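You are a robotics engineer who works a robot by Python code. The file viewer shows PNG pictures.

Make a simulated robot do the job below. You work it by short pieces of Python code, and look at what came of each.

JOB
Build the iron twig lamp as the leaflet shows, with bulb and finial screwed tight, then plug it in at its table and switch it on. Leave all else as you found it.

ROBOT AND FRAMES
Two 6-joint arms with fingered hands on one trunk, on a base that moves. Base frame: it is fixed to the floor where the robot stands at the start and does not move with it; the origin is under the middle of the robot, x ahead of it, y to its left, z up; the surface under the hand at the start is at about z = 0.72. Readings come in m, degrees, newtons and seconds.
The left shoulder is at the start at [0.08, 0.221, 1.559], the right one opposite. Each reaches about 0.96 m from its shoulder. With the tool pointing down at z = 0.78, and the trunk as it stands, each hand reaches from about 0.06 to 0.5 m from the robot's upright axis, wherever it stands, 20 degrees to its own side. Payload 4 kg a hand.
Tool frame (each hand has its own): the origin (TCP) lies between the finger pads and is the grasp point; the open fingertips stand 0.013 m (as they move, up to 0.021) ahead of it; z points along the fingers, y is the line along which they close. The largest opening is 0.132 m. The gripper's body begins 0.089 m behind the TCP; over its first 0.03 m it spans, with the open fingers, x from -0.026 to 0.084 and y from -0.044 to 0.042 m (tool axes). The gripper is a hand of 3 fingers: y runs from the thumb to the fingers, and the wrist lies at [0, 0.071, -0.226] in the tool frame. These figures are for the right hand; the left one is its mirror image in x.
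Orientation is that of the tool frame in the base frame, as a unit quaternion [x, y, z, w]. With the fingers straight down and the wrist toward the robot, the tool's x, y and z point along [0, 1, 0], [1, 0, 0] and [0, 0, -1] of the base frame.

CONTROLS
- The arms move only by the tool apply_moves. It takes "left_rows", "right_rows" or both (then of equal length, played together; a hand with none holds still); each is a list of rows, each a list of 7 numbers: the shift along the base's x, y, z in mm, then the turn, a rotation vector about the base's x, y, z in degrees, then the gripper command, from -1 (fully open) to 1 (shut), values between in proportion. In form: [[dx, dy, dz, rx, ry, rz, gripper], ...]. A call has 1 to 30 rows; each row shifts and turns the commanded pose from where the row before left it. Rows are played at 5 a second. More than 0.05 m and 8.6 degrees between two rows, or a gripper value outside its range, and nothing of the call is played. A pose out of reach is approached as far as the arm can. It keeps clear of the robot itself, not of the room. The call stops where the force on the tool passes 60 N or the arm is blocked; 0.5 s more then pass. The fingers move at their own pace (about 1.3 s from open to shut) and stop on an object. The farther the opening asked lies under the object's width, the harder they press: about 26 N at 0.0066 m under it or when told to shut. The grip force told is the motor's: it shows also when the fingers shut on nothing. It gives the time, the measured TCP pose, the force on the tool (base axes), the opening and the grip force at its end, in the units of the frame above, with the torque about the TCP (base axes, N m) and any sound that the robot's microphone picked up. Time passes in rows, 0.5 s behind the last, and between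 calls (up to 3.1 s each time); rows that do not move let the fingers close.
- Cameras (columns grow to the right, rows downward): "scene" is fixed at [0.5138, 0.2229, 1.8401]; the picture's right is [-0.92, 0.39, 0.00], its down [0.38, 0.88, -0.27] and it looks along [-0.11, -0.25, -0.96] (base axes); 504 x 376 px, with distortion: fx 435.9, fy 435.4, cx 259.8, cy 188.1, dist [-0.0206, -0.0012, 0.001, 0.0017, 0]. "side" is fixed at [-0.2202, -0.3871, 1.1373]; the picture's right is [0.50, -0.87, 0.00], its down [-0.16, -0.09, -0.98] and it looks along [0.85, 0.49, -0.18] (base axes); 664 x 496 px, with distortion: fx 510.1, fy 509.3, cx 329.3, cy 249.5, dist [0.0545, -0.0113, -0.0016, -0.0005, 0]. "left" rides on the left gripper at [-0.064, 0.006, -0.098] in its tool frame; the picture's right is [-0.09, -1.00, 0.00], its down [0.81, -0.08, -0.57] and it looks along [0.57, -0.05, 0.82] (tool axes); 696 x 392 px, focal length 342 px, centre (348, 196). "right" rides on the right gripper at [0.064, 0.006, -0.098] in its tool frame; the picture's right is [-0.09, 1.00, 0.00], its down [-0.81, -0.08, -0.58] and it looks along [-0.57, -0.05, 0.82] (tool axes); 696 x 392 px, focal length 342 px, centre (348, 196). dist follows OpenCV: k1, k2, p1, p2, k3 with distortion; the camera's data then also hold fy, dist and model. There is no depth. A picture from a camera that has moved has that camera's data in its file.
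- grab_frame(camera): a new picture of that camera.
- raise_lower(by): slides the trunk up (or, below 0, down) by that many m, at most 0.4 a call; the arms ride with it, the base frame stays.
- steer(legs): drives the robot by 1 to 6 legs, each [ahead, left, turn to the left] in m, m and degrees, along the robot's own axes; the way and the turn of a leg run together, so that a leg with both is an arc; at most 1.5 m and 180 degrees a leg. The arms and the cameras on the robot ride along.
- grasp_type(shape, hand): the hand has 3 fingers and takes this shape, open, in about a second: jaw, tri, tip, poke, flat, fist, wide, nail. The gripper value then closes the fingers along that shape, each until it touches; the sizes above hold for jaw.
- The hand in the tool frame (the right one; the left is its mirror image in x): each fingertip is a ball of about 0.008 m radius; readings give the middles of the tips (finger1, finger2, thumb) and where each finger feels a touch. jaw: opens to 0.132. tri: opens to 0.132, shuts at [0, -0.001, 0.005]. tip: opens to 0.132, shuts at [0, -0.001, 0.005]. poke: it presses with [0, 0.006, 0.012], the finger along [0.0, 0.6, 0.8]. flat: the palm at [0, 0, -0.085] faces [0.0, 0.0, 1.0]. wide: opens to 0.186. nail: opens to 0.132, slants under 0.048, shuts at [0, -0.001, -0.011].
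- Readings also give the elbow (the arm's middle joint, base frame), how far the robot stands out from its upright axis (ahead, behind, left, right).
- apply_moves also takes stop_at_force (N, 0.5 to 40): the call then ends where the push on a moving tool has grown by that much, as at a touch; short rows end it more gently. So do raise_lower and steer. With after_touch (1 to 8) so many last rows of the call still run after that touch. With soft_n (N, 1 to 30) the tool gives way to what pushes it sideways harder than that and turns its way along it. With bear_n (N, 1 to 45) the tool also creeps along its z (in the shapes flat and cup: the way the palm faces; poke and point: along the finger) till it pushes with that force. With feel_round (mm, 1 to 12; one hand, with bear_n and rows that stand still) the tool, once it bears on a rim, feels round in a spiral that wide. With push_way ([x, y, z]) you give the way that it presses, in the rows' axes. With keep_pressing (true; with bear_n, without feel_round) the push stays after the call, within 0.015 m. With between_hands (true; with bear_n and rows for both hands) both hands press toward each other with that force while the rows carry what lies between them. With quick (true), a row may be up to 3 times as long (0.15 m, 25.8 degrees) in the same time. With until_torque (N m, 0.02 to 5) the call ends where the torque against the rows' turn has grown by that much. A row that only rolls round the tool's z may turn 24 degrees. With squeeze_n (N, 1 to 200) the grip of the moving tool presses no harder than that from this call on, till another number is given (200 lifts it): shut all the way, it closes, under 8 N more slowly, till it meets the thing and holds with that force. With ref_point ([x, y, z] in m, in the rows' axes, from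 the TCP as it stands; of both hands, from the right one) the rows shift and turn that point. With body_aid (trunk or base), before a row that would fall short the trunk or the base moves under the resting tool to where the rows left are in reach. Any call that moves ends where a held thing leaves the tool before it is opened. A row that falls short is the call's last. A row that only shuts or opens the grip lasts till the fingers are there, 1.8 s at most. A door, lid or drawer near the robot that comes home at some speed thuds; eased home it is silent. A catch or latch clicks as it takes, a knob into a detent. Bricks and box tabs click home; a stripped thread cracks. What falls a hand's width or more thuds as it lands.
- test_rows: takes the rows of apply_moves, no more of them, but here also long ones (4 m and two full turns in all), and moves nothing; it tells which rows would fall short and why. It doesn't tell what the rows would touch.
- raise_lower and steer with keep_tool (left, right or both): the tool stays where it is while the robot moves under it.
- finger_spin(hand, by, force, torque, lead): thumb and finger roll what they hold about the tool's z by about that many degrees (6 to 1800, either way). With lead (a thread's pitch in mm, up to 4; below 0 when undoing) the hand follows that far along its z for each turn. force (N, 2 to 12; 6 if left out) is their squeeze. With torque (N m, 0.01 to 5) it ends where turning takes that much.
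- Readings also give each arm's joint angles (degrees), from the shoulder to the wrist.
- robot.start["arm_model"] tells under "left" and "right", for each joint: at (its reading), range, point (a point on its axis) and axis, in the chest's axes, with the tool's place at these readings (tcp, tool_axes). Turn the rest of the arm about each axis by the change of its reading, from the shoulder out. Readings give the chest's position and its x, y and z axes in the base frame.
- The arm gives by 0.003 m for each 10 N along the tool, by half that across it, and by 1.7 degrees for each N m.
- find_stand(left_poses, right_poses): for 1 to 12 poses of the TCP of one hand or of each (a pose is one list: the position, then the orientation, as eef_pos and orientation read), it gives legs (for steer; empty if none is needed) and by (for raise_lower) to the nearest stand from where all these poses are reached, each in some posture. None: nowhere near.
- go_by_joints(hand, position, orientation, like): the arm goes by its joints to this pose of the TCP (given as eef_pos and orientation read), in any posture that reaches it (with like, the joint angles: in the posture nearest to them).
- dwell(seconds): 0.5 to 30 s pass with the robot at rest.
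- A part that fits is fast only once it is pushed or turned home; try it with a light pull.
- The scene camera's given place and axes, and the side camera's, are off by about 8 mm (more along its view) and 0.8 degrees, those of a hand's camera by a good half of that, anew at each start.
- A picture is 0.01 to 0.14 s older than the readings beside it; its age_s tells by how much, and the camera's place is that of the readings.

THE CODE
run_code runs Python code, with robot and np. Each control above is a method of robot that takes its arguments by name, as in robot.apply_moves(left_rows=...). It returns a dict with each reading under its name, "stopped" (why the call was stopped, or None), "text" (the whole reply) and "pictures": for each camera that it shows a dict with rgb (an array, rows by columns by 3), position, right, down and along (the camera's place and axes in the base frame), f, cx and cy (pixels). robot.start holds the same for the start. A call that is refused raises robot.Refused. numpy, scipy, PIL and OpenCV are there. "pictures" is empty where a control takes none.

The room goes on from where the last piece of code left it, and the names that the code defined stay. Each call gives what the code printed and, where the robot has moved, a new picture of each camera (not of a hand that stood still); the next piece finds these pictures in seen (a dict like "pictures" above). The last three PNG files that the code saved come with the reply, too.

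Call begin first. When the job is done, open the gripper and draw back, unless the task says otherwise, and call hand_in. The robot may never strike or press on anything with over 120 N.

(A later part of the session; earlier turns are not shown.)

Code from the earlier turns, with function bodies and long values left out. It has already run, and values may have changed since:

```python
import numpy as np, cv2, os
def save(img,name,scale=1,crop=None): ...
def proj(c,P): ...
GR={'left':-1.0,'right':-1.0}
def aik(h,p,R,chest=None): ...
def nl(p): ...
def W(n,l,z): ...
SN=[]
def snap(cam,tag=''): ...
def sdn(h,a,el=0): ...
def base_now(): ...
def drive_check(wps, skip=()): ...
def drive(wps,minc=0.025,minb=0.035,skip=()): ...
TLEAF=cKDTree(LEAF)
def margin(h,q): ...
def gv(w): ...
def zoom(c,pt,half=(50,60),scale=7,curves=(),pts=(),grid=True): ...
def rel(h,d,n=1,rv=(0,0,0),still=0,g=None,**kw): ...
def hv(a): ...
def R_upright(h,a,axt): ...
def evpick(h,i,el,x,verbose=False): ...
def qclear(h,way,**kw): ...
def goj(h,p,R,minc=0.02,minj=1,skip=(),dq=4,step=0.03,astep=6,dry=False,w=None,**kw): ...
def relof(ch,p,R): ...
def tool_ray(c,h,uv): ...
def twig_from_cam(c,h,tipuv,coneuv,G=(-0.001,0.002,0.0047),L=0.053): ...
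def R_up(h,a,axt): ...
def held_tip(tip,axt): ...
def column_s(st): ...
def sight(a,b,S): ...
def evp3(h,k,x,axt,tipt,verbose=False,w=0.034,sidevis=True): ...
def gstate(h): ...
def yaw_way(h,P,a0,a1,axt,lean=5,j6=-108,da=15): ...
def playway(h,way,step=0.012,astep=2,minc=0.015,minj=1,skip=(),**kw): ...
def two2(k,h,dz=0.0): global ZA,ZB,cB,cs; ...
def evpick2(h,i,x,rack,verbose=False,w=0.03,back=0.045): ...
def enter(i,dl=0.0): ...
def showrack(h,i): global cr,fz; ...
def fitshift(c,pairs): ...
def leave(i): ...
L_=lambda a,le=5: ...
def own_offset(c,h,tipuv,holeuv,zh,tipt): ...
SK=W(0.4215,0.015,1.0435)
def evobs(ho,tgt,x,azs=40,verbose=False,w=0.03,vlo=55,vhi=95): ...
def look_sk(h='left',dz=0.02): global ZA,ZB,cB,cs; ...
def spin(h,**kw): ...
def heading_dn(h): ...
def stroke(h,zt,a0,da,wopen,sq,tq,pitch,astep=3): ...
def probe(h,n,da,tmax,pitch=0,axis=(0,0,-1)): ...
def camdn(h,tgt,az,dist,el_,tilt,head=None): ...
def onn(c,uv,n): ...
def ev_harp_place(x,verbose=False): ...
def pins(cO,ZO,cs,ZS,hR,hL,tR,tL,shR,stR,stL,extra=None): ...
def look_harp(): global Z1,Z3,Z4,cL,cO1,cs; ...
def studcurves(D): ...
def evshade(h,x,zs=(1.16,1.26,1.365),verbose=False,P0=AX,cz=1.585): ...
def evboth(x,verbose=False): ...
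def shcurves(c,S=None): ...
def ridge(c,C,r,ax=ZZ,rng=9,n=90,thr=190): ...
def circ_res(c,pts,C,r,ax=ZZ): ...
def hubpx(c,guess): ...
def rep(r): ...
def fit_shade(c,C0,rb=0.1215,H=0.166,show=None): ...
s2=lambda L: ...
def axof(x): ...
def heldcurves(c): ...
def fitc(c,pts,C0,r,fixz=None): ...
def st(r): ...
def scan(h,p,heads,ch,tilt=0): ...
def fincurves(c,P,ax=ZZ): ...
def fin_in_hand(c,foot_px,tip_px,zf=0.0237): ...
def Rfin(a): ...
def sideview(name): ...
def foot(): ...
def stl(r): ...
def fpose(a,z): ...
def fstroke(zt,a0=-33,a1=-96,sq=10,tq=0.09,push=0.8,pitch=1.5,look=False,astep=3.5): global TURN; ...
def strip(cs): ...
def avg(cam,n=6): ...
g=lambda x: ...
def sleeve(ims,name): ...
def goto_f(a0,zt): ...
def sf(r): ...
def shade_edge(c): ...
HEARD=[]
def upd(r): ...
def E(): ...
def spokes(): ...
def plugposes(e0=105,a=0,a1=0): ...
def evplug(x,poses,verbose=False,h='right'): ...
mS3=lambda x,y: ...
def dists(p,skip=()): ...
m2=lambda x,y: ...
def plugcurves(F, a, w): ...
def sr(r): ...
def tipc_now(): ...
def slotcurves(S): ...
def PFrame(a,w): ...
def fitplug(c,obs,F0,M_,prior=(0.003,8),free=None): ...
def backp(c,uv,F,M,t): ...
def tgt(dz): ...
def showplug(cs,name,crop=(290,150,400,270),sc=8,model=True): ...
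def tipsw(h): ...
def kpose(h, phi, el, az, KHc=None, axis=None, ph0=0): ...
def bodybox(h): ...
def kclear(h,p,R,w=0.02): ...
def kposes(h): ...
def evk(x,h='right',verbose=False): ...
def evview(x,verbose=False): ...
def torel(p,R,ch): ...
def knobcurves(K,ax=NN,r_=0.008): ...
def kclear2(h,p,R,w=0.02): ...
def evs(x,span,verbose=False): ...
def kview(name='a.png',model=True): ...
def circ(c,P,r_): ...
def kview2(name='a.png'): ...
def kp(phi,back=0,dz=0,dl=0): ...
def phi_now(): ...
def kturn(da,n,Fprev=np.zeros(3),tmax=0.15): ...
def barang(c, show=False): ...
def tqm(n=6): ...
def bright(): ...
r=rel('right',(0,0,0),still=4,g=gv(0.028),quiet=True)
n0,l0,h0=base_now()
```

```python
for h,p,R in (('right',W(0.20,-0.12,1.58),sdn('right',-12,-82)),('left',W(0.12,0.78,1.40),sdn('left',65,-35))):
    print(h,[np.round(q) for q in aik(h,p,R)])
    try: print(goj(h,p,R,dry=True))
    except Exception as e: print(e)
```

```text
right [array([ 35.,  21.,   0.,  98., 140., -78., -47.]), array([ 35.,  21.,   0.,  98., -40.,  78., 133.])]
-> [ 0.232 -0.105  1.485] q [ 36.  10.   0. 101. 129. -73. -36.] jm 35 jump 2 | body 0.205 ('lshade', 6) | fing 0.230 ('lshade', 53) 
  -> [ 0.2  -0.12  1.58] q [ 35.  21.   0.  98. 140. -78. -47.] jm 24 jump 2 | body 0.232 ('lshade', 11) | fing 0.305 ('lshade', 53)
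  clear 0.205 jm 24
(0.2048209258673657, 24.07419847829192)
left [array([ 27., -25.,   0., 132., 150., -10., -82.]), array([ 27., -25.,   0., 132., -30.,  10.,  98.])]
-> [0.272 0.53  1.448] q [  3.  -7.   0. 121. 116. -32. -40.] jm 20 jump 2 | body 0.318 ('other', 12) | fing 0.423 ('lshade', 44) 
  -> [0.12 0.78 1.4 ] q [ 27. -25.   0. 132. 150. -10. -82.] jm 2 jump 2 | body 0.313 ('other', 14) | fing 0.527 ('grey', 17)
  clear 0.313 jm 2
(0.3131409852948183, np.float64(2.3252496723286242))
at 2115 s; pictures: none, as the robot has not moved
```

```python
goj('right',W(0.20,-0.12,1.58),sdn('right',-12,-82))
p,R=W(0.22,0.85,1.40),sdn('left',55,-38)
print([np.round(q) for q in aik('left',p,R)])
goj('left',p,R)
```

```text
-> [ 0.232 -0.105  1.485] q [ 36.  10.   0. 101. 129. -73. -36.] jm 35 jump 2 | body 0.205 ('lshade', 6) | fing 0.230 ('lshade', 53) 
  -> [ 0.2  -0.12  1.58] q [ 35.  21.   0.  98. 140. -78. -47.] jm 24 jump 2 | body 0.232 ('lshade', 11) | fing 0.305 ('lshade', 53)
  clear 0.205 jm 24
right pos [ 0.1684 -0.163   1.5795] F [-0.2, 0.9, 0.7] T [0.0, 0.0, 0.03] w 0.1317 gf 0.0 q [35.5, 20.7, 0.0, 98.5, 140.3, -78.0, -47.4] stopped: None
[array([ 37.,  -5.,   0., 115., 115., -26., -41.]), array([ 37.,  -5.,   0., 115., -65.,  26., 139.])]
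-> [0.285 0.535 1.444] q [  4.  -6.   0. 119. 113. -34. -37.] jm 21 jump 2 | body 0.318 ('other', 12) | fing 0.422 ('lshade', 44) 
  -> [0.22 0.85 1.4 ] q [ 37.  -5.   0. 115. 115. -26. -41.] jm 22 jump 1 | body 0.318 ('other', 12) | fing 0.523 ('grey', 17)
  clear 0.318 jm 21
left pos [0.4048 0.7802 1.4003] F [-0.5, -0.1, -0.2] T [0.0, 0.02, -0.03] w 0.1305 gf 0.0 q [37.2, -5.9, 0.0, 115.4, 115.2, -26.5, -40.6] stopped: None
at 2122 s; pictures: scene, right, left, side
```

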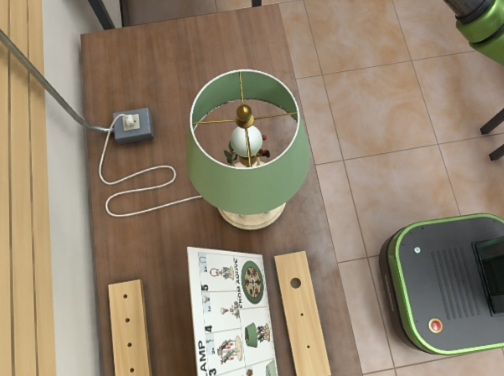

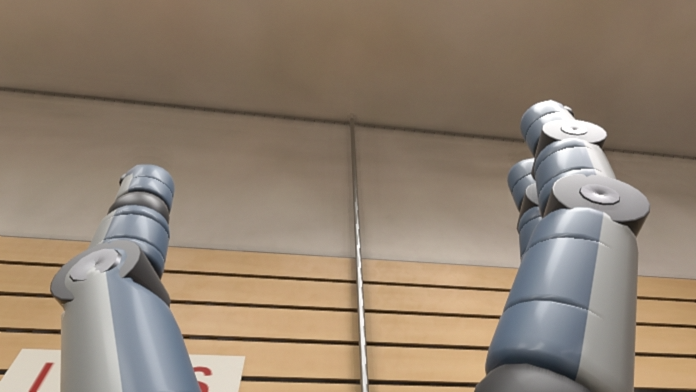

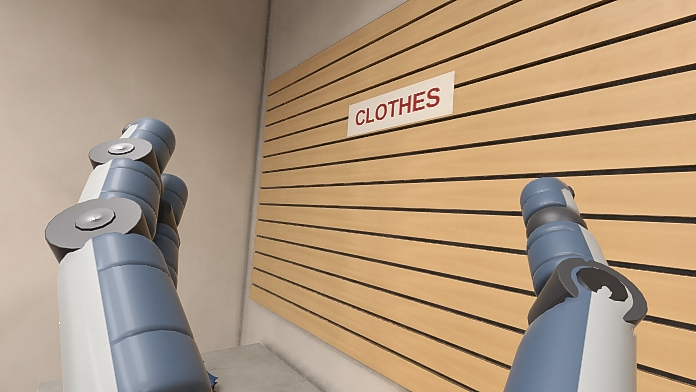

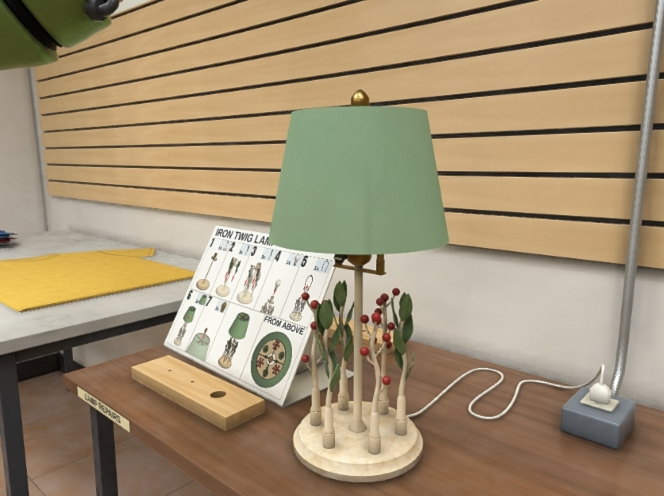

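```python
import types
names=[k for k,v in globals().items() if not k.startswith('__')]
print([ (k) for k in names if isinstance(globals()[k],types.FunctionType)])
print([ (k,type(globals()[k]).__name__,len(globals()[k])) for k in names if isinstance(globals()[k],(list,dict)) and len(globals()[k])>2])
print(np.round(nl(SK),4))
for i in range(160,200):
    c=SN[i];print(i,c['cam'],c['tag'],np.round(nl(c['position']),3),np.round(nl(c['tp']),4) if 'tp' in c else '')
```

```text
rgin', 'best', 'chk', 'down', 'cam_at', 'grab', 'A_', 'B_', 'fl', 'f', 'l1', 'nl', 'W', 'g', 'snap', 'dn', 'sdn', 'seg', 'quad', 'dseg', 'sock', 'dists', 'clear_s', 'hand_w', 'arm_w', 'chest_of', 'base_ok', 'score', 'search', 'onx', 'lru_cache', 'chest_w', 'evalx', 'optim', 'pathclear', 'go', 'base_clear', '_d0', 'rtest', 'darkblob', 'lb', 'add', 'nomcam', 'ball_outline', 'overlay', 'look', 'base_now', 'robot_spheres', 'drive_check', 'drive', '_d1', 'mosaic', 'selfgap', 'fix', 'hexp', 'unpack', 'resid', 'toolcam', 'T', '_pc', '_mg', 'gv', 'hdir', 'from_stand', 'held_twig', 'tcp_for', 'show_path', 'st', 'evalpath', 'rsearch', 'pickposes', 'cp_', 'C_', 'fitcircle', 'fb', '_d2', 'relpose', 'circle3', 'cyl_curves', 'camlook', 'evalplace', 'zoom', 'ZA', 'ZB', 'fit_twig', 'rot_about', 'upright_rv', 'fit_twig2', 'hole_in_views', 'rel', 'both', 'hv', 'sink', 'ride_clear', 'best_entry', '_d3', 'locate_in_plane', 'obsview', 'camlook2', 'anchor', 'peg_fit', 'two', 'pulltest', 'planeN', 'R_upright', 'held_ax', 'evalplace3', 'lean_back', 'evp', 'evp2', 'evpick', 'jway', 'qclear', 'goj', 'relof', 'fz', '_', 'tool_ray', 'twig_from_cam', 'R_up', 'held_tip', 'column_s', 'sight', 'evp3', 'gstate', 'yaw_way', 'playway', 'two2', 'evpick2', 'enter', 'showrack', 'fitshift', 'leave', 'L_', 'own_offset', 'Z1', 'Z2', 'Z3',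 '_dd_prev', 'evobs', 'look_sk', 'spin', 'heading_dn', 'stroke', 'probe', '_dd2', 'camdn', 'ZH1', 'ZH2', 'onn', 'ev_harp_place', 'Z4', 'pins', 'tgt', 'look_harp', 'studcurves', 'evshade', 'evboth', 'shcurves', 'map_coordinates', 'ridge', 'circ_res', 'hubpx', 'rep', 'fit_shade', 's2', 'axof', 'heldcurves', 'm2', 'm1', 'fitc', '_dd3', 'scan', 'fincurves', 'fin_in_hand', 'z5', 'Rfin', 'sideview', 'foot', 'stl', 'fpose', 'fstroke', 'strip', 'avg', 'sleeve', 'goto_f', 'sf', 'shade_edge', '_upd0', 'E', 'spokes', '_dd4', 'plugposes', 'evplug', 'mA', 'mB', 'mS2', 'mS3', '_dd5', 'mQ1', 'mQ2', 'plugcurves', 'mQ3', 'sr', 'tipc_now', 'slotcurves', 'z55', 'z7', 'PFrame', 'fitplug', 'backp', 'showplug', 'tipsw', 'kpose', 'bodybox', 'kclear', 'kposes', 'evk', 'evview', 'torel', 'knobcurves', 'fa', 'kclear2', 'evs', 'kp', 'kview', 'circ', 'kview2', 'phi_now', 'kturn', 'barang', 'tqm', 'bright']
[('seen', 'dict', 4), ('S0', 'dict', 13), ('D0', 'dict', 13), ('ST', 'dict', 43), ('A', 'list', 7), ('c', 'dict', 14), ('way', 'list', 3), ('r', 'dict', 32), ('L1', 'dict', 11), ('L2', 'dict', 11), ('L3', 'dict', 11), ('L4', 'dict', 11), ('feet', 'list', 6), ('wr', 'list', 3), ('R1c', 'dict', 10), ('ims', 'list', 5), ('SN', 'list', 587), ('R2c', 'dict', 13), ('L5', 'dict', 13), ('L6', 'dict', 13), ('Pl', 'dict', 10), ('out', 'list', 5), ('TW', 'list', 6), ('OBS', 'dict', 9), ('S', 'list', 450), ('ct', 'dict', 7), ('L7', 'dict', 13), ('B', 'list', 6), ('L8', 'dict', 10), ('L9', 'dict', 13), ('L10', 'dict', 13), ('BERRY0', 'list', 6), ('B2', 'list', 6), ('log', 'list', 9), ('La', 'dict', 13), ('Lb', 'dict', 13), ('Ra_', 'dict', 13), ('Rb_', 'dict', 13), ('Rc_', 'dict', 13), ('obs', 'list', 4), ('Lc', 'dict', 13), ('cands', 'list', 6), ('Ld', 'dict', 13), ('Le', 'dict', 13), ('Lf', 'dict', 13), ('Rf_',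 'dict', 13), ('cr', 'dict', 13), ('cl', 'dict', 13), ('RV', 'list', 7), ('LV', 'list', 3), ('CAL', 'dict', 4), ('views', 'list', 18), ('sg', 'list', 10), ('R0c', 'dict', 10), ('wout', 'list', 3), ('lo', 'list', 10), ('hi', 'list', 10), ('S1', 'dict', 14), ('Ln', 'dict', 13), ('PP', 'list', 8), ('Ra1', 'dict', 13), ('Sa', 'dict', 14), ('Rg1', 'dict', 13), ('sgp', 'list', 9), ('cl_', 'dict', 13), ('cr_', 'dict', 13), ('fl_', 'dict', 12), ('fr_', 'dict', 12), ('cf', 'dict', 14), ('co', 'dict', 13), ('cs', 'list', 5), ('cw', 'list', 3), ('cA', 'dict', 13), ('cB', 'dict', 13), ('cd', 'dict', 14), ('cdf', 'dict', 14), ('clf', 'dict', 12), ('s', 'OptimizeResult', 12), ('c1', 'dict', 13), ('c2', 'dict', 13), ('RES', 'dict', 27), ('cr0', 'dict', 13), ('cur', 'list', 3), ('sc_', 'dict', 14), ('wy', 'list', 13), ('cplug1', 'dict', 13), ('cplug2', 'dict', 13), ('ch2', 'dict', 13), ('c0', 'dict', 13), ('chead1', 'dict', 13), ('chead2', 'dict', 13), ('cb1', 'dict', 13), ('HARP_SEG', 'list', 7), ('cb2', 'dict', 13), ('csn', 'dict', 14), ('cs_prev', 'dict', 14), ('csA', 'dict', 14), ('scA', 'dict', 14), ('csB', 'dict', 14), ('scB', 'dict', 14), ('ch1', 'dict', 13), ('ch3', 'dict', 13), ('ch4', 'dict', 13), ('ft', 'list', 3), ('ch5', 'dict', 13), ('cO2', 'dict', 13), ('cO1', 'dict', 13), ('cL', 'dict', 13), ('cH0', 'dict', 13), ('cHs', 'dict', 14), ('cHr', 'dict', 13), ('cH1', 'dict', 13), ('cS1', 'dict', 13), ('cSs', 'dict', 14), ('cSc', 'dict', 14), ('SH', 'dict', 5), ('cS2', 'dict', 13), ('cS3', 'dict', 13), ('s1', 'OptimizeResult', 12), ('cG0', 'dict', 13), ('cG1', 'dict', 13), ('cG2', 'dict', 13), ('cP0', 'dict', 13), ('cP1', 'dict', 13), ('cP2', 'dict', 13), ('cT0', 'dict', 13), ('cT1', 'dict', 13), ('cTs', 'dict', 14), ('cTc', 'dict', 14), ('cF0', 'dict', 13), ('cF1', 'dict', 13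), ('cFs', 'dict', 14), ('cF2', 'dict', 13), ('cF3', 'dict', 13), ('cF4', 'dict', 13), ('cL0', 'dict', 13), ('cL1', 'dict', 13), ('cL2', 'dict', 13), ('LOOK', 'list', 24), ('cs0', 'dict', 14), ('cc0', 'dict', 14), ('cs1', 'dict', 14), ('cc1', 'dict', 14), ('cl1', 'dict', 13), ('cs2', 'dict', 14), ('cl2', 'dict', 13), ('cs3', 'dict', 14), ('cl3', 'dict', 13), ('cc3', 'dict', 14), ('cs4', 'dict', 14), ('cs5', 'dict', 14), ('cl5', 'dict', 13), ('cs6', 'dict', 14), ('cs7', 'dict', 14), ('cl7', 'dict', 13), ('cs8', 'dict', 14), ('HEARD', 'list', 7), ('rr', 'dict', 4), ('cs9', 'dict', 14), ('cl9', 'dict', 13), ('cc9', 'dict', 14), ('csA1', 'dict', 14), ('clA1', 'dict', 13), ('csA2', 'dict', 14), ('clA2', 'dict', 13), ('cFinDone', 'dict', 14), ('cc', 'dict', 14), ('cQ1', 'dict', 13), ('cQ2', 'dict', 13), ('feat', 'dict', 14), ('FP', 'dict', 14), ('cQ3', 'dict', 13), ('cQ4', 'dict', 13), ('cQ5', 'dict', 13), ('cs_', 'dict', 14), ('cQ6', 'dict', 13), ('cI0', 'dict', 13), ('cI1', 'dict', 13), ('cu', 'list', 6), ('mod', 'dict', 10), ('o4', 'dict', 8), ('o1', 'dict', 9), ('sl0', 'dict', 3), ('sl1', 'dict', 3), ('cI2', 'dict', 13), ('c3', 'dict', 13), ('c4', 'dict', 13), ('D', 'dict', 23), ('c_0', 'dict', 13), ('c_1', 'dict', 13), ('c_2', 'dict', 13), ('old', 'dict', 14)]
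[0.4215 0.015  1.0435]
160 side  [-0.127 -0.427  1.137] 
161 left  [ 0.343 -0.126  0.859] [ 0.3871 -0.039   0.7924]
162 side  [-0.127 -0.427  1.137] 
163 left  [ 0.249 -0.04   1.174] [ 0.3502 -0.0698  1.1186]
164 side  [-0.127 -0.427  1.137] 
165 left  [0.278 0.228 1.007] [0.3312 0.1905 0.908 ]
166 left  [0.301 0.305 0.975] [0.3512 0.2653 0.8742]
167 scene  [0.45  0.333 1.84 ] 
168 left  [0.298 0.305 1.035] [0.3488 0.264  0.9354]
169 side  [-0.127 -0.427  1.137] 
170 left  [0.38  0.064 1.231] [0.4218 0.0143 1.1308]
171 side  [-0.127 -0.427  1.137] 
172 left  [0.38  0.062 1.204] [0.4226 0.0148 1.1044]
173 side  [-0.127 -0.427  1.137] 
174 left  [0.399 0.074 1.203] [0.4214 0.0161 1.102 ]
175 side  [-0.127 -0.427  1.137] 
176 left  [0.397 0.072 1.196] [0.4223 0.0161 1.0946]
177 side  [-0.127 -0.427  1.137] 
178 left  [0.363 0.041 1.202] [0.422  0.0152 1.1024]
179 side  [-0.127 -0.427  1.137] 
180 left  [0.366 0.048 1.202] [0.4223 0.0152 1.1023]
181 side  [-0.127 -0.427  1.137] 
182 scene  [0.45  0.333 1.84 ] 
183 side  [-0.127 -0.427  1.137] 
184 scene  [0.45  0.333 1.84 ] 
185 left  [0.178 0.382 0.96 ] [0.289  0.3899 0.9216]
186 left  [0.174 0.422 0.851] [0.2794 0.4294 0.7974]
187 left  [0.34  0.445 1.083] [0.3504 0.3819 0.9833]
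188 side  [-0.127 -0.427  1.137] 
189 left  [0.339 0.444 1.03 ] [0.3477 0.3807 0.9285]
190 side  [-0.127 -0.427  1.137] 
191 left  [0.34  0.443 1.03 ] [0.3484 0.3801 0.9304]
192 side  [-0.127 -0.427  1.137] 
193 side  [-0.127 -0.427  1.137] 
194 left  [0.339 0.444 1.068] [0.3491 0.38   0.967 ]
195 right  [ 0.337 -0.184  1.06 ] [ 0.4002 -0.1073  0.996 ]
196 right  [0.219 0.013 1.077] [0.3125 0.05   1.0169]
197 side  [-0.127 -0.427  1.137] 
198 left  [0.412 0.077 1.319] [0.4215 0.0143 1.2204]
199 right  [0.219 0.013 1.077] [0.3126 0.0498 1.0171]
at 2122 s; pictures: none, as the robot has not moved
```

```python
ims=[]
for i in (169,171,173,175,177,179,181,183):
    im,_=zoom(SN[i],SK+[0,0,0.02],half=(30,55),scale=8);ims.append(g(im))
save(np.vstack([np.hstack(ims[:4]),np.hstack(ims[4:])]),'a.png')
ims=[]
for i in (195,196):
    im,_=zoom(SN[i],SK,half=(70,50),scale=7);ims.append(g(im))
save(np.hstack(ims),'b.png')
```

```text
crop origin 329 159 scale 8
crop origin 329 159 scale 8
crop origin 329 159 scale 8
crop origin 329 159 scale 8
crop origin 329 159 scale 8
crop origin 329 159 scale 8
crop origin 329 159 scale 8
crop origin 329 159 scale 8
crop origin 137 0 scale 7
crop origin 391 0 scale 7
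at 2122 s; pictures: a.png, b.png
```

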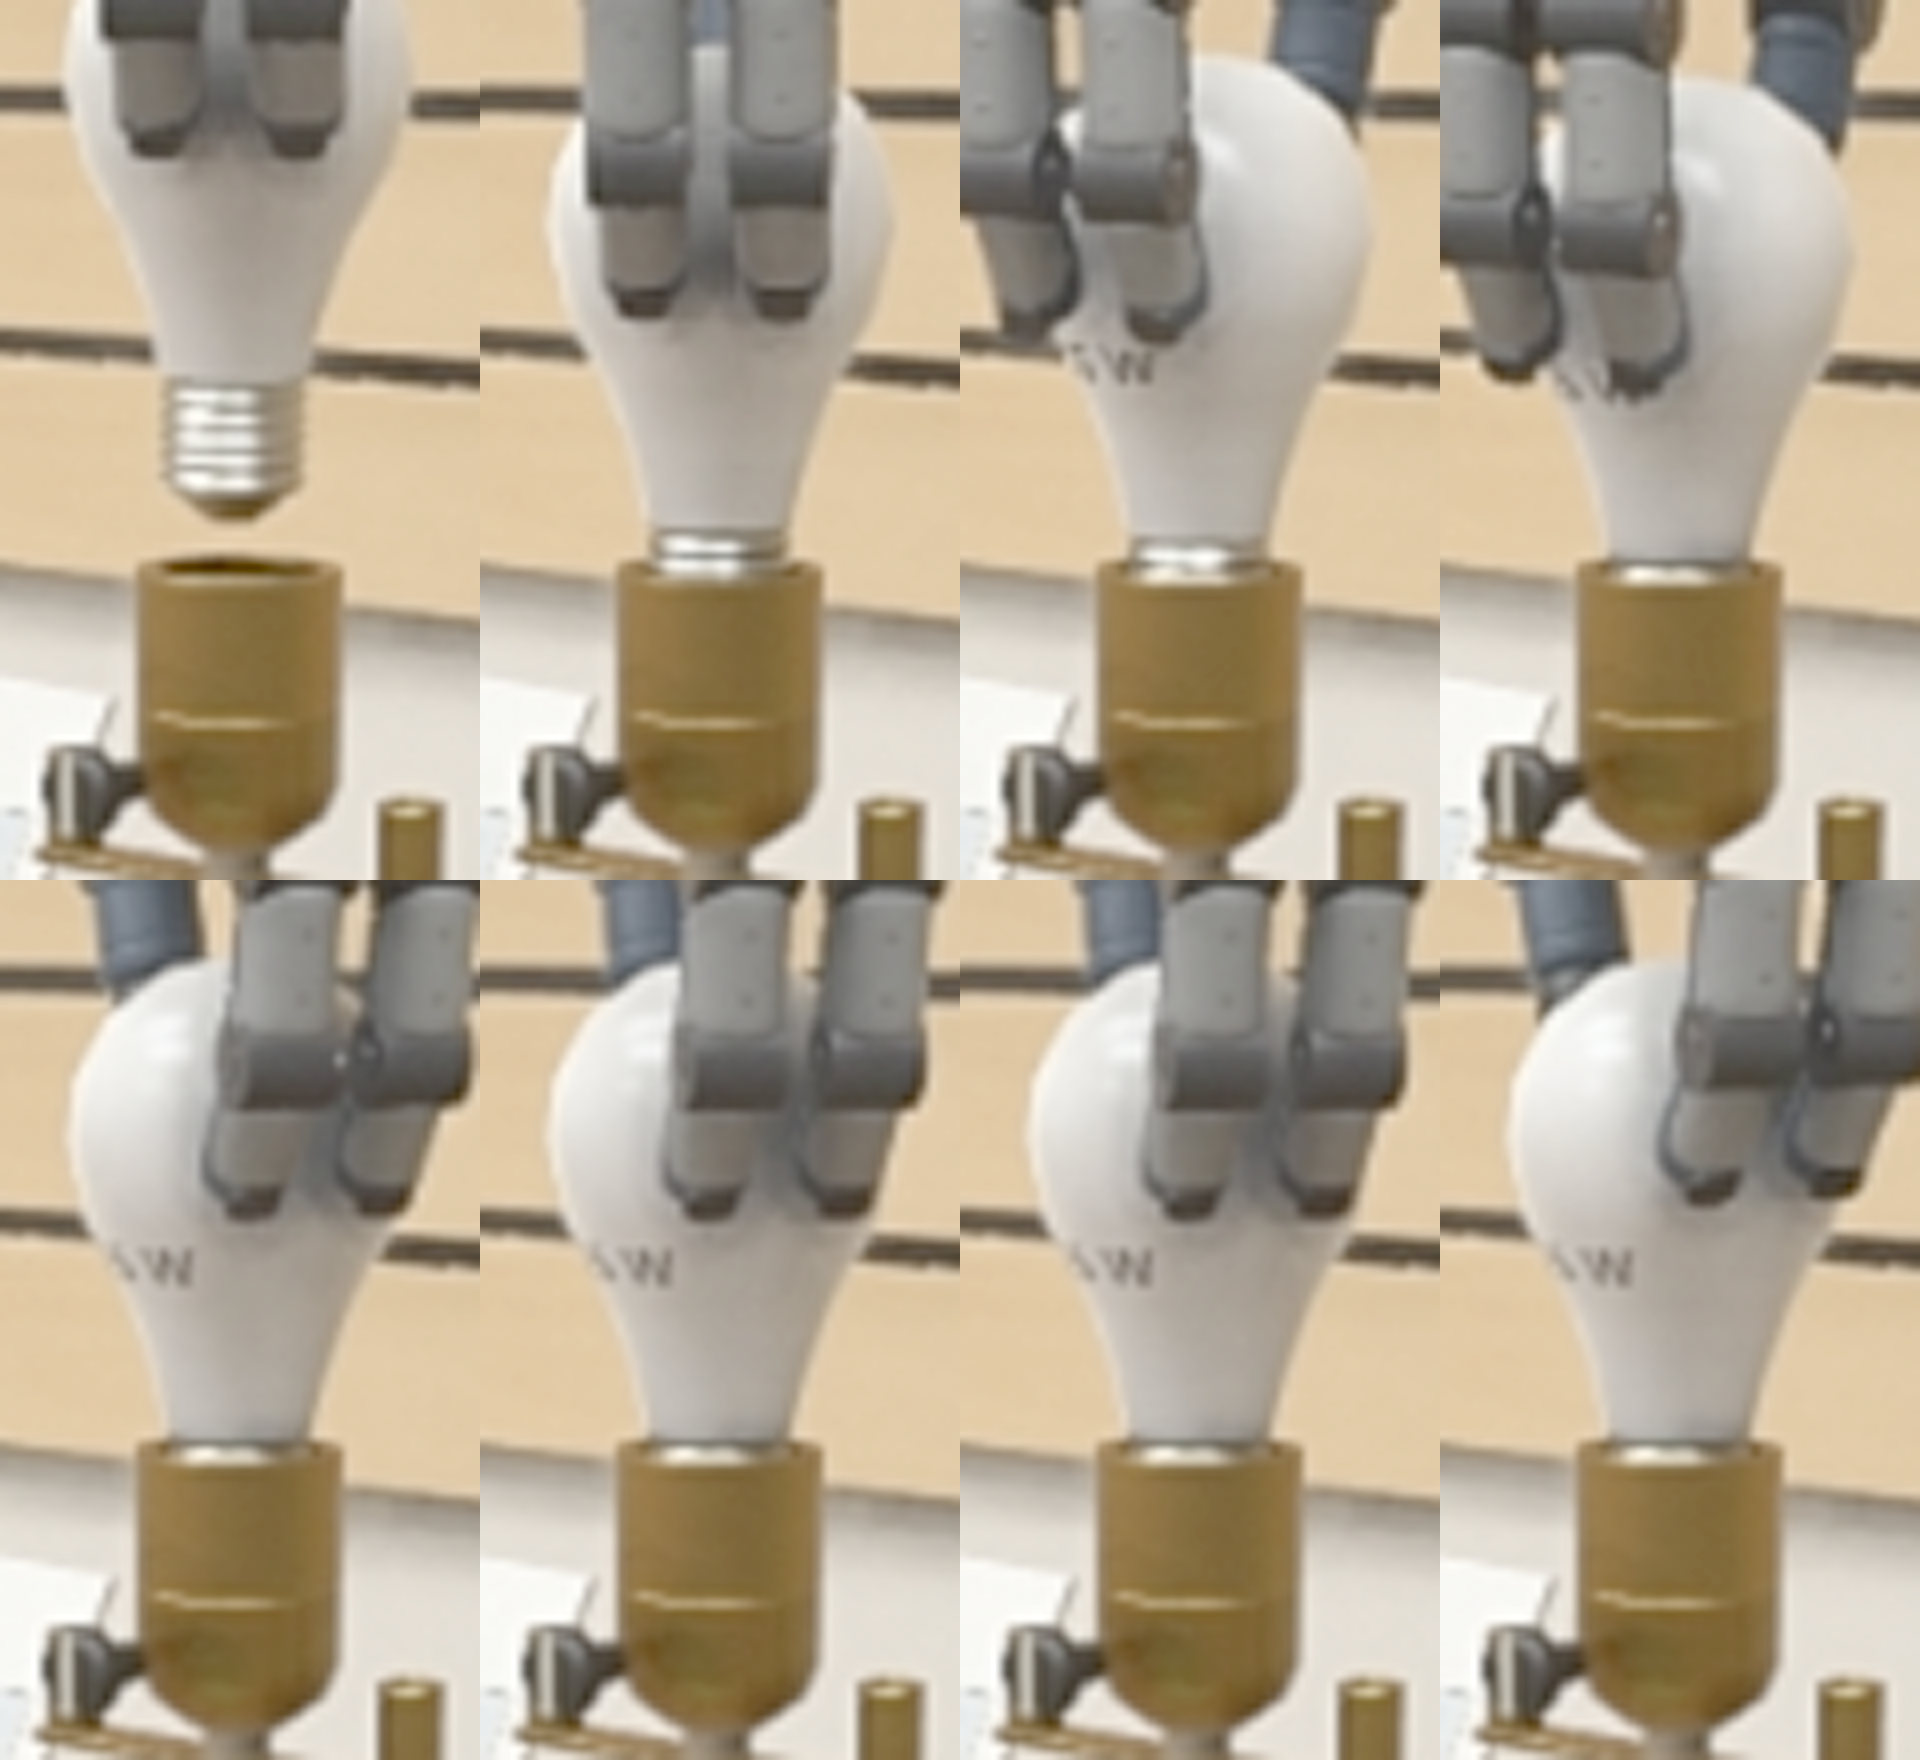

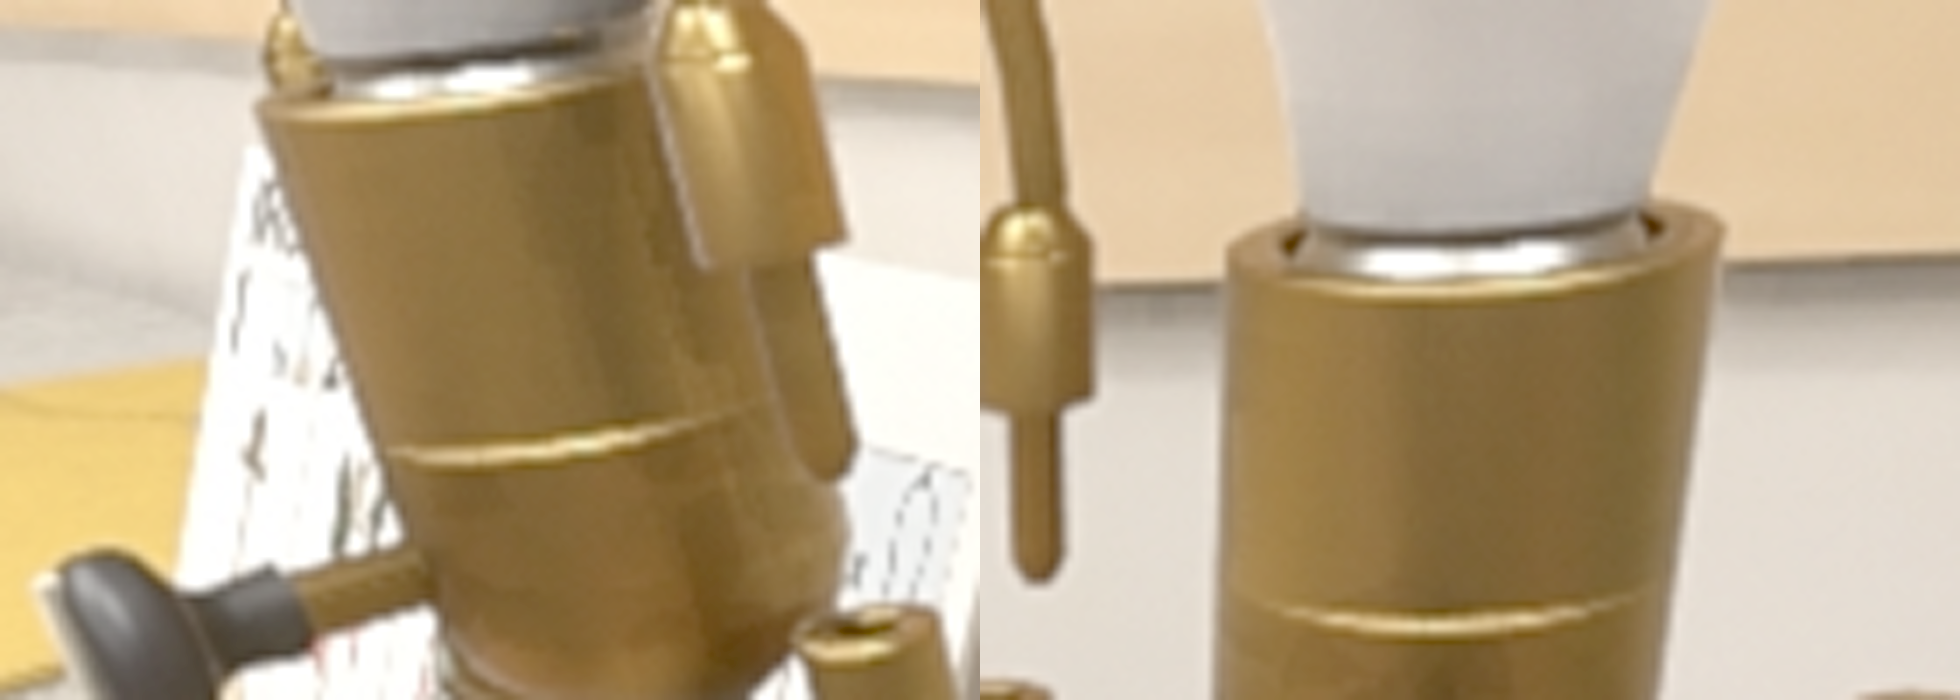

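```python
LP=TLEAF.data;print(np.round(nl(LP.min(0)),3),len(LP))
LPn=np.array([nl(x) for x in LP[::max(1,len(LP)//400)]]);print(LPn.min(0),LPn.max(0))
cen=W(0.52,0.24,0.92)
allc=[(i,c) for i,c in enumerate(SN)]+[(k,v) for k,v in globals().items() if isinstance(v,dict) and 'rgb' in v and 'position' in v and k.startswith(('L','R'))]
for i,c in allc:
    d=cen-np.array(c['position']);dist=np.linalg.norm(d)
    if dist<0.27 and d@np.array(c['along'])>0 and c['rgb'].shape[1]==696:
        uv=proj(c,cen)
        if 0<uv[0]<696 and 0<uv[1]<392: print(i,round(dist,3),np.round(uv),np.round(nl(c['position']),3))
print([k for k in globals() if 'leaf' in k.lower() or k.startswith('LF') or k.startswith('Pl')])
```

```text
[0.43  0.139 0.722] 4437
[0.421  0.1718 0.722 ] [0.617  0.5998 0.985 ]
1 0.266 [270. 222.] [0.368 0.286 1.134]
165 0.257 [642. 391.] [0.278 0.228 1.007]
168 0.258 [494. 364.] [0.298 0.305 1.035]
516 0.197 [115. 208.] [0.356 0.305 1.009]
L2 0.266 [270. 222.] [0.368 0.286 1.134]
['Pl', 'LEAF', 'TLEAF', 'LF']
at 2122 s; pictures: none, as the robot has not moved
```

```python
def bestview(h,head,el,P):
    o=[]
    for p in P:
        s=[q for q in aik(h,p,sdn(h,head,el)) if q[5]<0]
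        if s: o.append((min(margin(h,s[0]),abs(s[0][5])-10,s[0][3]-15),tuple(np.round(nl(p),2)),np.round(s[0])))
    o.sort(key=lambda x:-x[0]);return o[:2]
b0=W(*base_now()[:2],0)
for h,heads in (('right',(-60,-100,-135)),('left',(90,135))):
    for hd in heads:
        P=[b0+r_*hv(a)+[0,0,z] for r_ in (0.55,0.65,0.75) for a in range(-150,151,15) for z in (1.3,1.45)]
        print(h,hd,bestview(h,hd,-30,P))
```

```text
right -60 [(30.596238444263292, (np.float64(0.25), np.float64(0.34), np.float64(1.45)), array([ -50.,   19.,    0.,   97., -101.,  -58.,  141.])), (28.635204688763338, (np.float64(0.23), np.float64(0.2), np.float64(1.45)), array([-38.,   4.,   0., 118., -92., -47., 136.]))]
right -100 [(33.854717576336, (np.float64(0.23), np.float64(0.2), np.float64(1.45)), array([ -36.,   24.,    0.,   90., -111.,  -81.,  137.])), (33.77614535141987, (np.float64(0.17), np.float64(0.06), np.float64(1.45)), array([ -25.,    8.,    0.,  113., -105.,  -69.,  133.]))]
right -135 [(36.06883227980012, (np.float64(0.16), np.float64(-0.12), np.float64(1.45)), array([   3.,   19.,    0.,   98., -109.,  -76.,  136.])), (32.663624864072744, (np.float64(0.08), np.float64(-0.05), np.float64(1.45)), array([  -6.,    9.,    0.,  112., -112.,  -82.,  129.]))]
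left 90 [(36.112943205328236, (np.float64(0.23), np.float64(0.48), np.float64(1.45)), array([ -34.,   16.,    0.,  102., -107.,  -73.,  136.])), (34.182324819561245, (np.float64(0.26), np.float64(0.66), np.float64(1.45)), array([-10.,  10.,   0., 111., -96., -52., 138.]))]
left 135 [(36.44062640458958, (np.float64(0.16), np.float64(0.8), np.float64(1.45)), array([   9.,   17.,    0.,  101., -108.,  -75.,  136.])), (31.98366428829189, (np.float64(0.08), np.float64(0.73), np.float64(1.45)), array([  -0.,    6.,    0.,  115., -111.,  -81.,  129.]))]
at 2122 s; pictures: none, as the robot has not moved
```

```python
p,R=W(0.15,-0.2,1.46),sdn('right',-55,-30)
print([np.round(q) for q in aik('right',p,R)])
goj('right',p,R)
p,R=W(0.2,0.8,1.46),sdn('left',45,-30)
print([np.round(q) for q in aik('left',p,R)])
goj('left',p,R)
n0,l0,h0=base_now()
print(drive_check([(n0,l0,-47,0),(n0,l0,-92,0)]),drive_check([(n0,l0,43,0),(n0,l0,88,0)]))
```

```text
[array([ 40.,  -8.,   0., 133.,  74., -30.,  11.]), array([  40.,   -8.,    0.,  133., -106.,   30., -169.])]
-> [ 0.211 -0.116  1.573] q [ 35.  19.   0. 100. 136. -75. -44.] jm 26 jump 2 | body 0.236 ('lshade', 11) | fing 0.310 ('lshade', 53) 
  -> [ 0.23  -0.156  1.48 ] q [ 38.   2.   0. 121.  97. -47. -10.] jm 26 jump 2 | body 0.243 ('lshade', 5) | fing 0.263 ('lshade', 52) 
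  -> [ 0.15 -0.2   1.46] q [ 40.  -8.   0. 133.  74. -30.  11.] jm 14 jump 2 | body 0.277 ('lshade', 5) | fing 0.293 ('lshade', 45)
  clear 0.236 jm 14
right pos [ 0.1008 -0.2288  1.4597] F [0.5, -1.0, -0.6] T [0.01, 0.0, 0.02] w 0.1317 gf 0.1 q [40.5, -8.6, 0.0, 133.4, 74.1, -29.8, 11.4] stopped: None
[array([ 36.,  -9.,   0., 134.,  76., -32.,  10.]), array([  36.,   -9.,    0.,  134., -104.,   32., -170.])]
-> [0.22  0.846 1.407] q [ 37.  -5.   0. 116. 113. -26. -38.] jm 22 jump 2 | body 0.287 ('other', 23) | fing 0.526 ('grey', 17) 
  -> [0.2  0.8  1.46] q [ 36.  -9.   0. 134.  76. -32.  10.] jm 13 jump 2 | body 0.272 ('other', 23) | fing 0.571 ('wall', 36)
  clear 0.272 jm 13
left pos [0.3742 0.7337 1.4596] F [0.3, -0.1, 0.1] T [0.0, -0.01, 0.01] w 0.1305 gf 0.2 q [36.6, -10.0, 0.0, 134.7, 76.3, -31.5, 9.8] stopped: None
  drive [ -0.3039   0.3384 -47.       0.    ] base 0.098 [('0.265', 'lshade', 59), ('0.234', 'rear', 77), ('0.431', 'rear', 3)]
  drive [ -0.3039   0.3384 -92.       0.    ] base 0.110 [('0.199', 'lshade', 56), ('0.160', 'rear', 77), ('0.429', 'rear', 3)]
  drive [-0.3039  0.3384 43.      0.    ] base 0.098 [('0.246', 'rear', 77), ('0.187', 'lshade', 56), ('0.432', 'rear', 3)]
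  drive [-0.3039  0.3384 88.      0.    ] base 0.105 [('0.170', 'rear', 77), ('0.234', 'lshade', 65), ('0.432', 'rear', 3)]
(0.160223255050095, np.float64(0.09799911330948918)) (0.1702116362591366, np.float64(0.09799301653367365))
at 2128 s; pictures: scene, right, left, side
```

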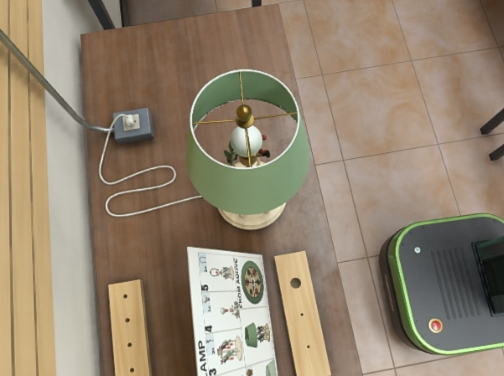

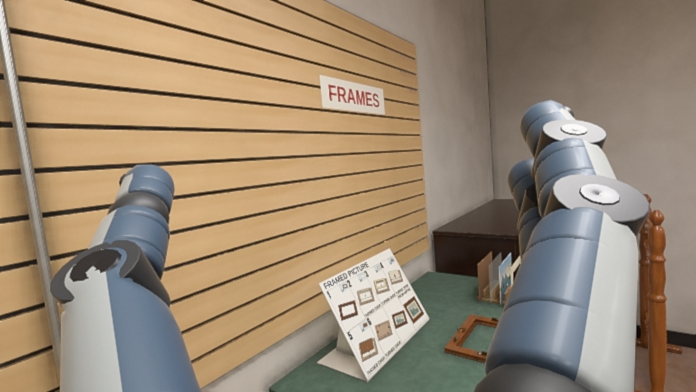

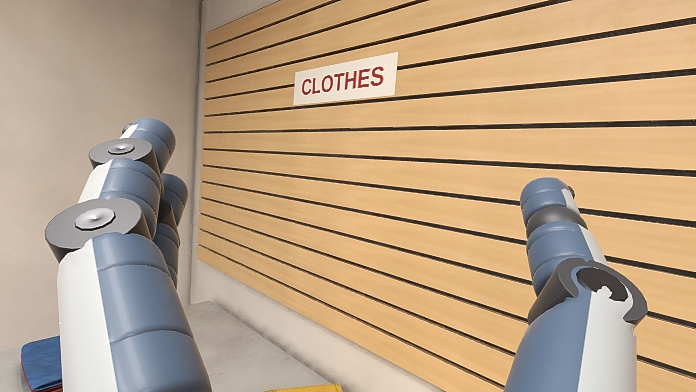

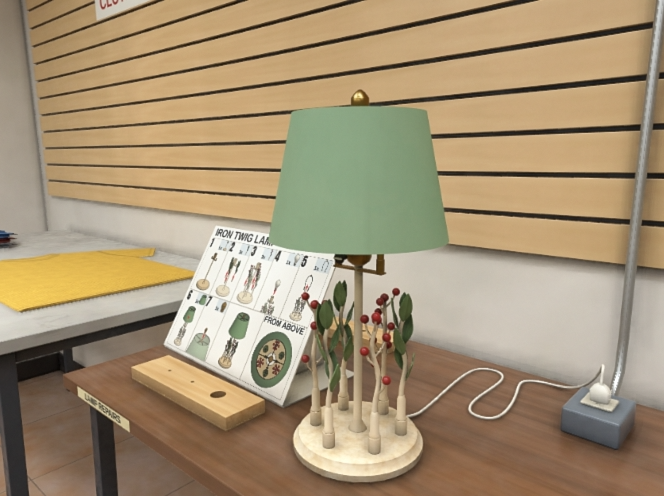

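```python
drive([(n0,l0,-47,0)])
PAN=[snap('right')]
```

```text
drive [ -0.3039   0.3384 -47.       0.    ] base 0.098 [('0.265', 'lshade', 59), ('0.234', 'rear', 77), ('0.431', 'rear', 3)]
base [ -0.302   0.336 -47.   ] chest z 1.5605
at 2131 s; pictures: scene, right, left, side
```

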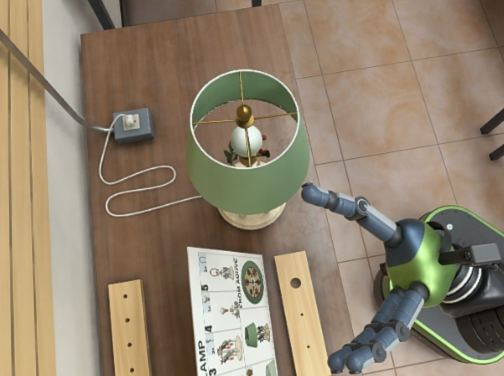

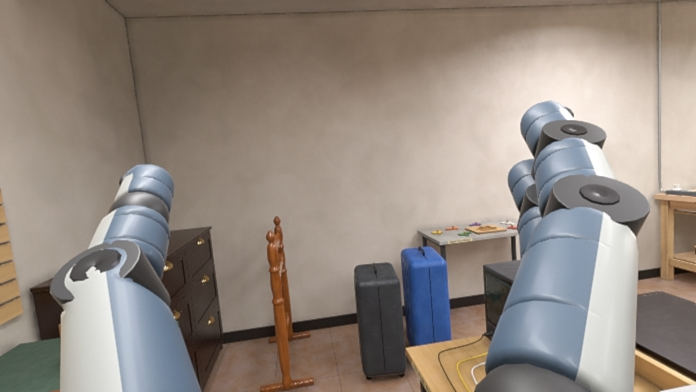

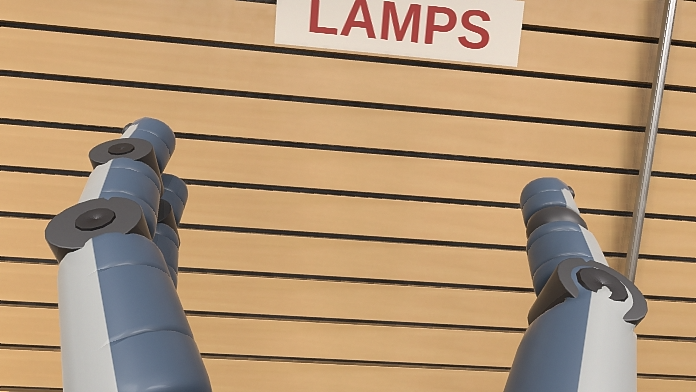

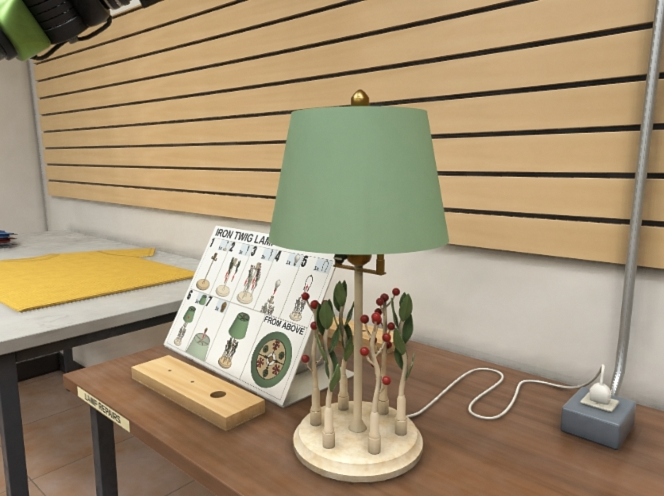

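```python
drive([(n0,l0,-87,0)])
PAN.append(snap('right'))
```

```text
drive [ -0.3039   0.3384 -87.       0.    ] base 0.111 [('0.198', 'lshade', 56), ('0.166', 'rear', 77), ('0.431', 'rear', 3)]
base [ -0.302   0.337 -86.5  ] chest z 1.5606
at 2133 s; pictures: scene, right, left, side
```

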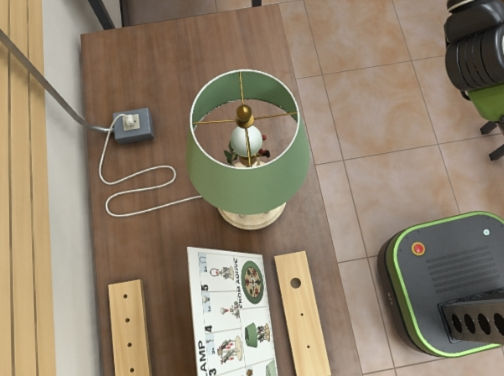

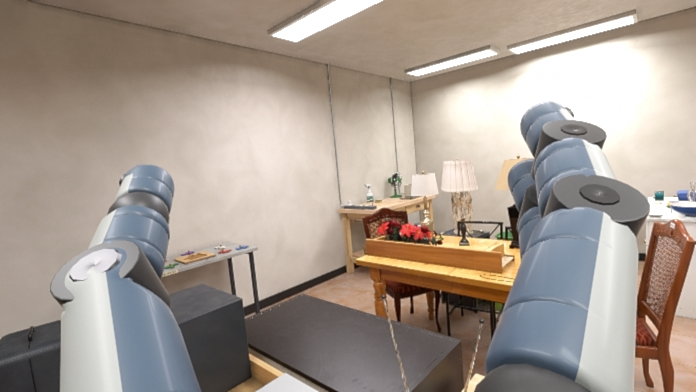

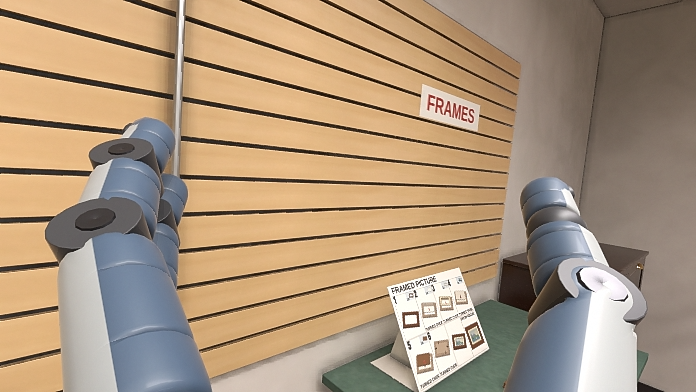

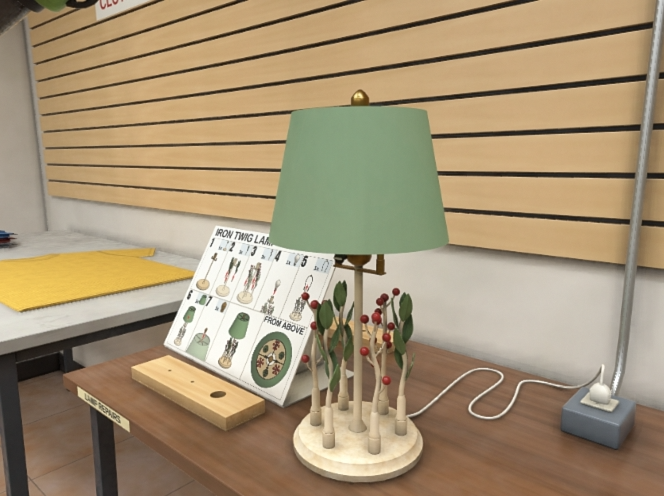

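```python
save(PAN[-1]['rgb'],'a.png',scale=2.8)
drive([(n0,l0,-2,0),(n0,l0,40,0)])
PAN.append(snap('left'))
```

```text
drive [-0.3039  0.3384 -2.      0.    ] base 0.099 [('0.198', 'lshade', 56), ('0.169', 'rear', 77), ('0.432', 'rear', 3)]
  drive [-0.3039  0.3384 40.      0.    ] base 0.098 [('0.254', 'rear', 77), ('0.187', 'lshade', 56), ('0.432', 'rear', 3)]
base [-0.303  0.339 40.5  ] chest z 1.5602
at 2140 s; pictures: scene, right, left, side, a.png
```

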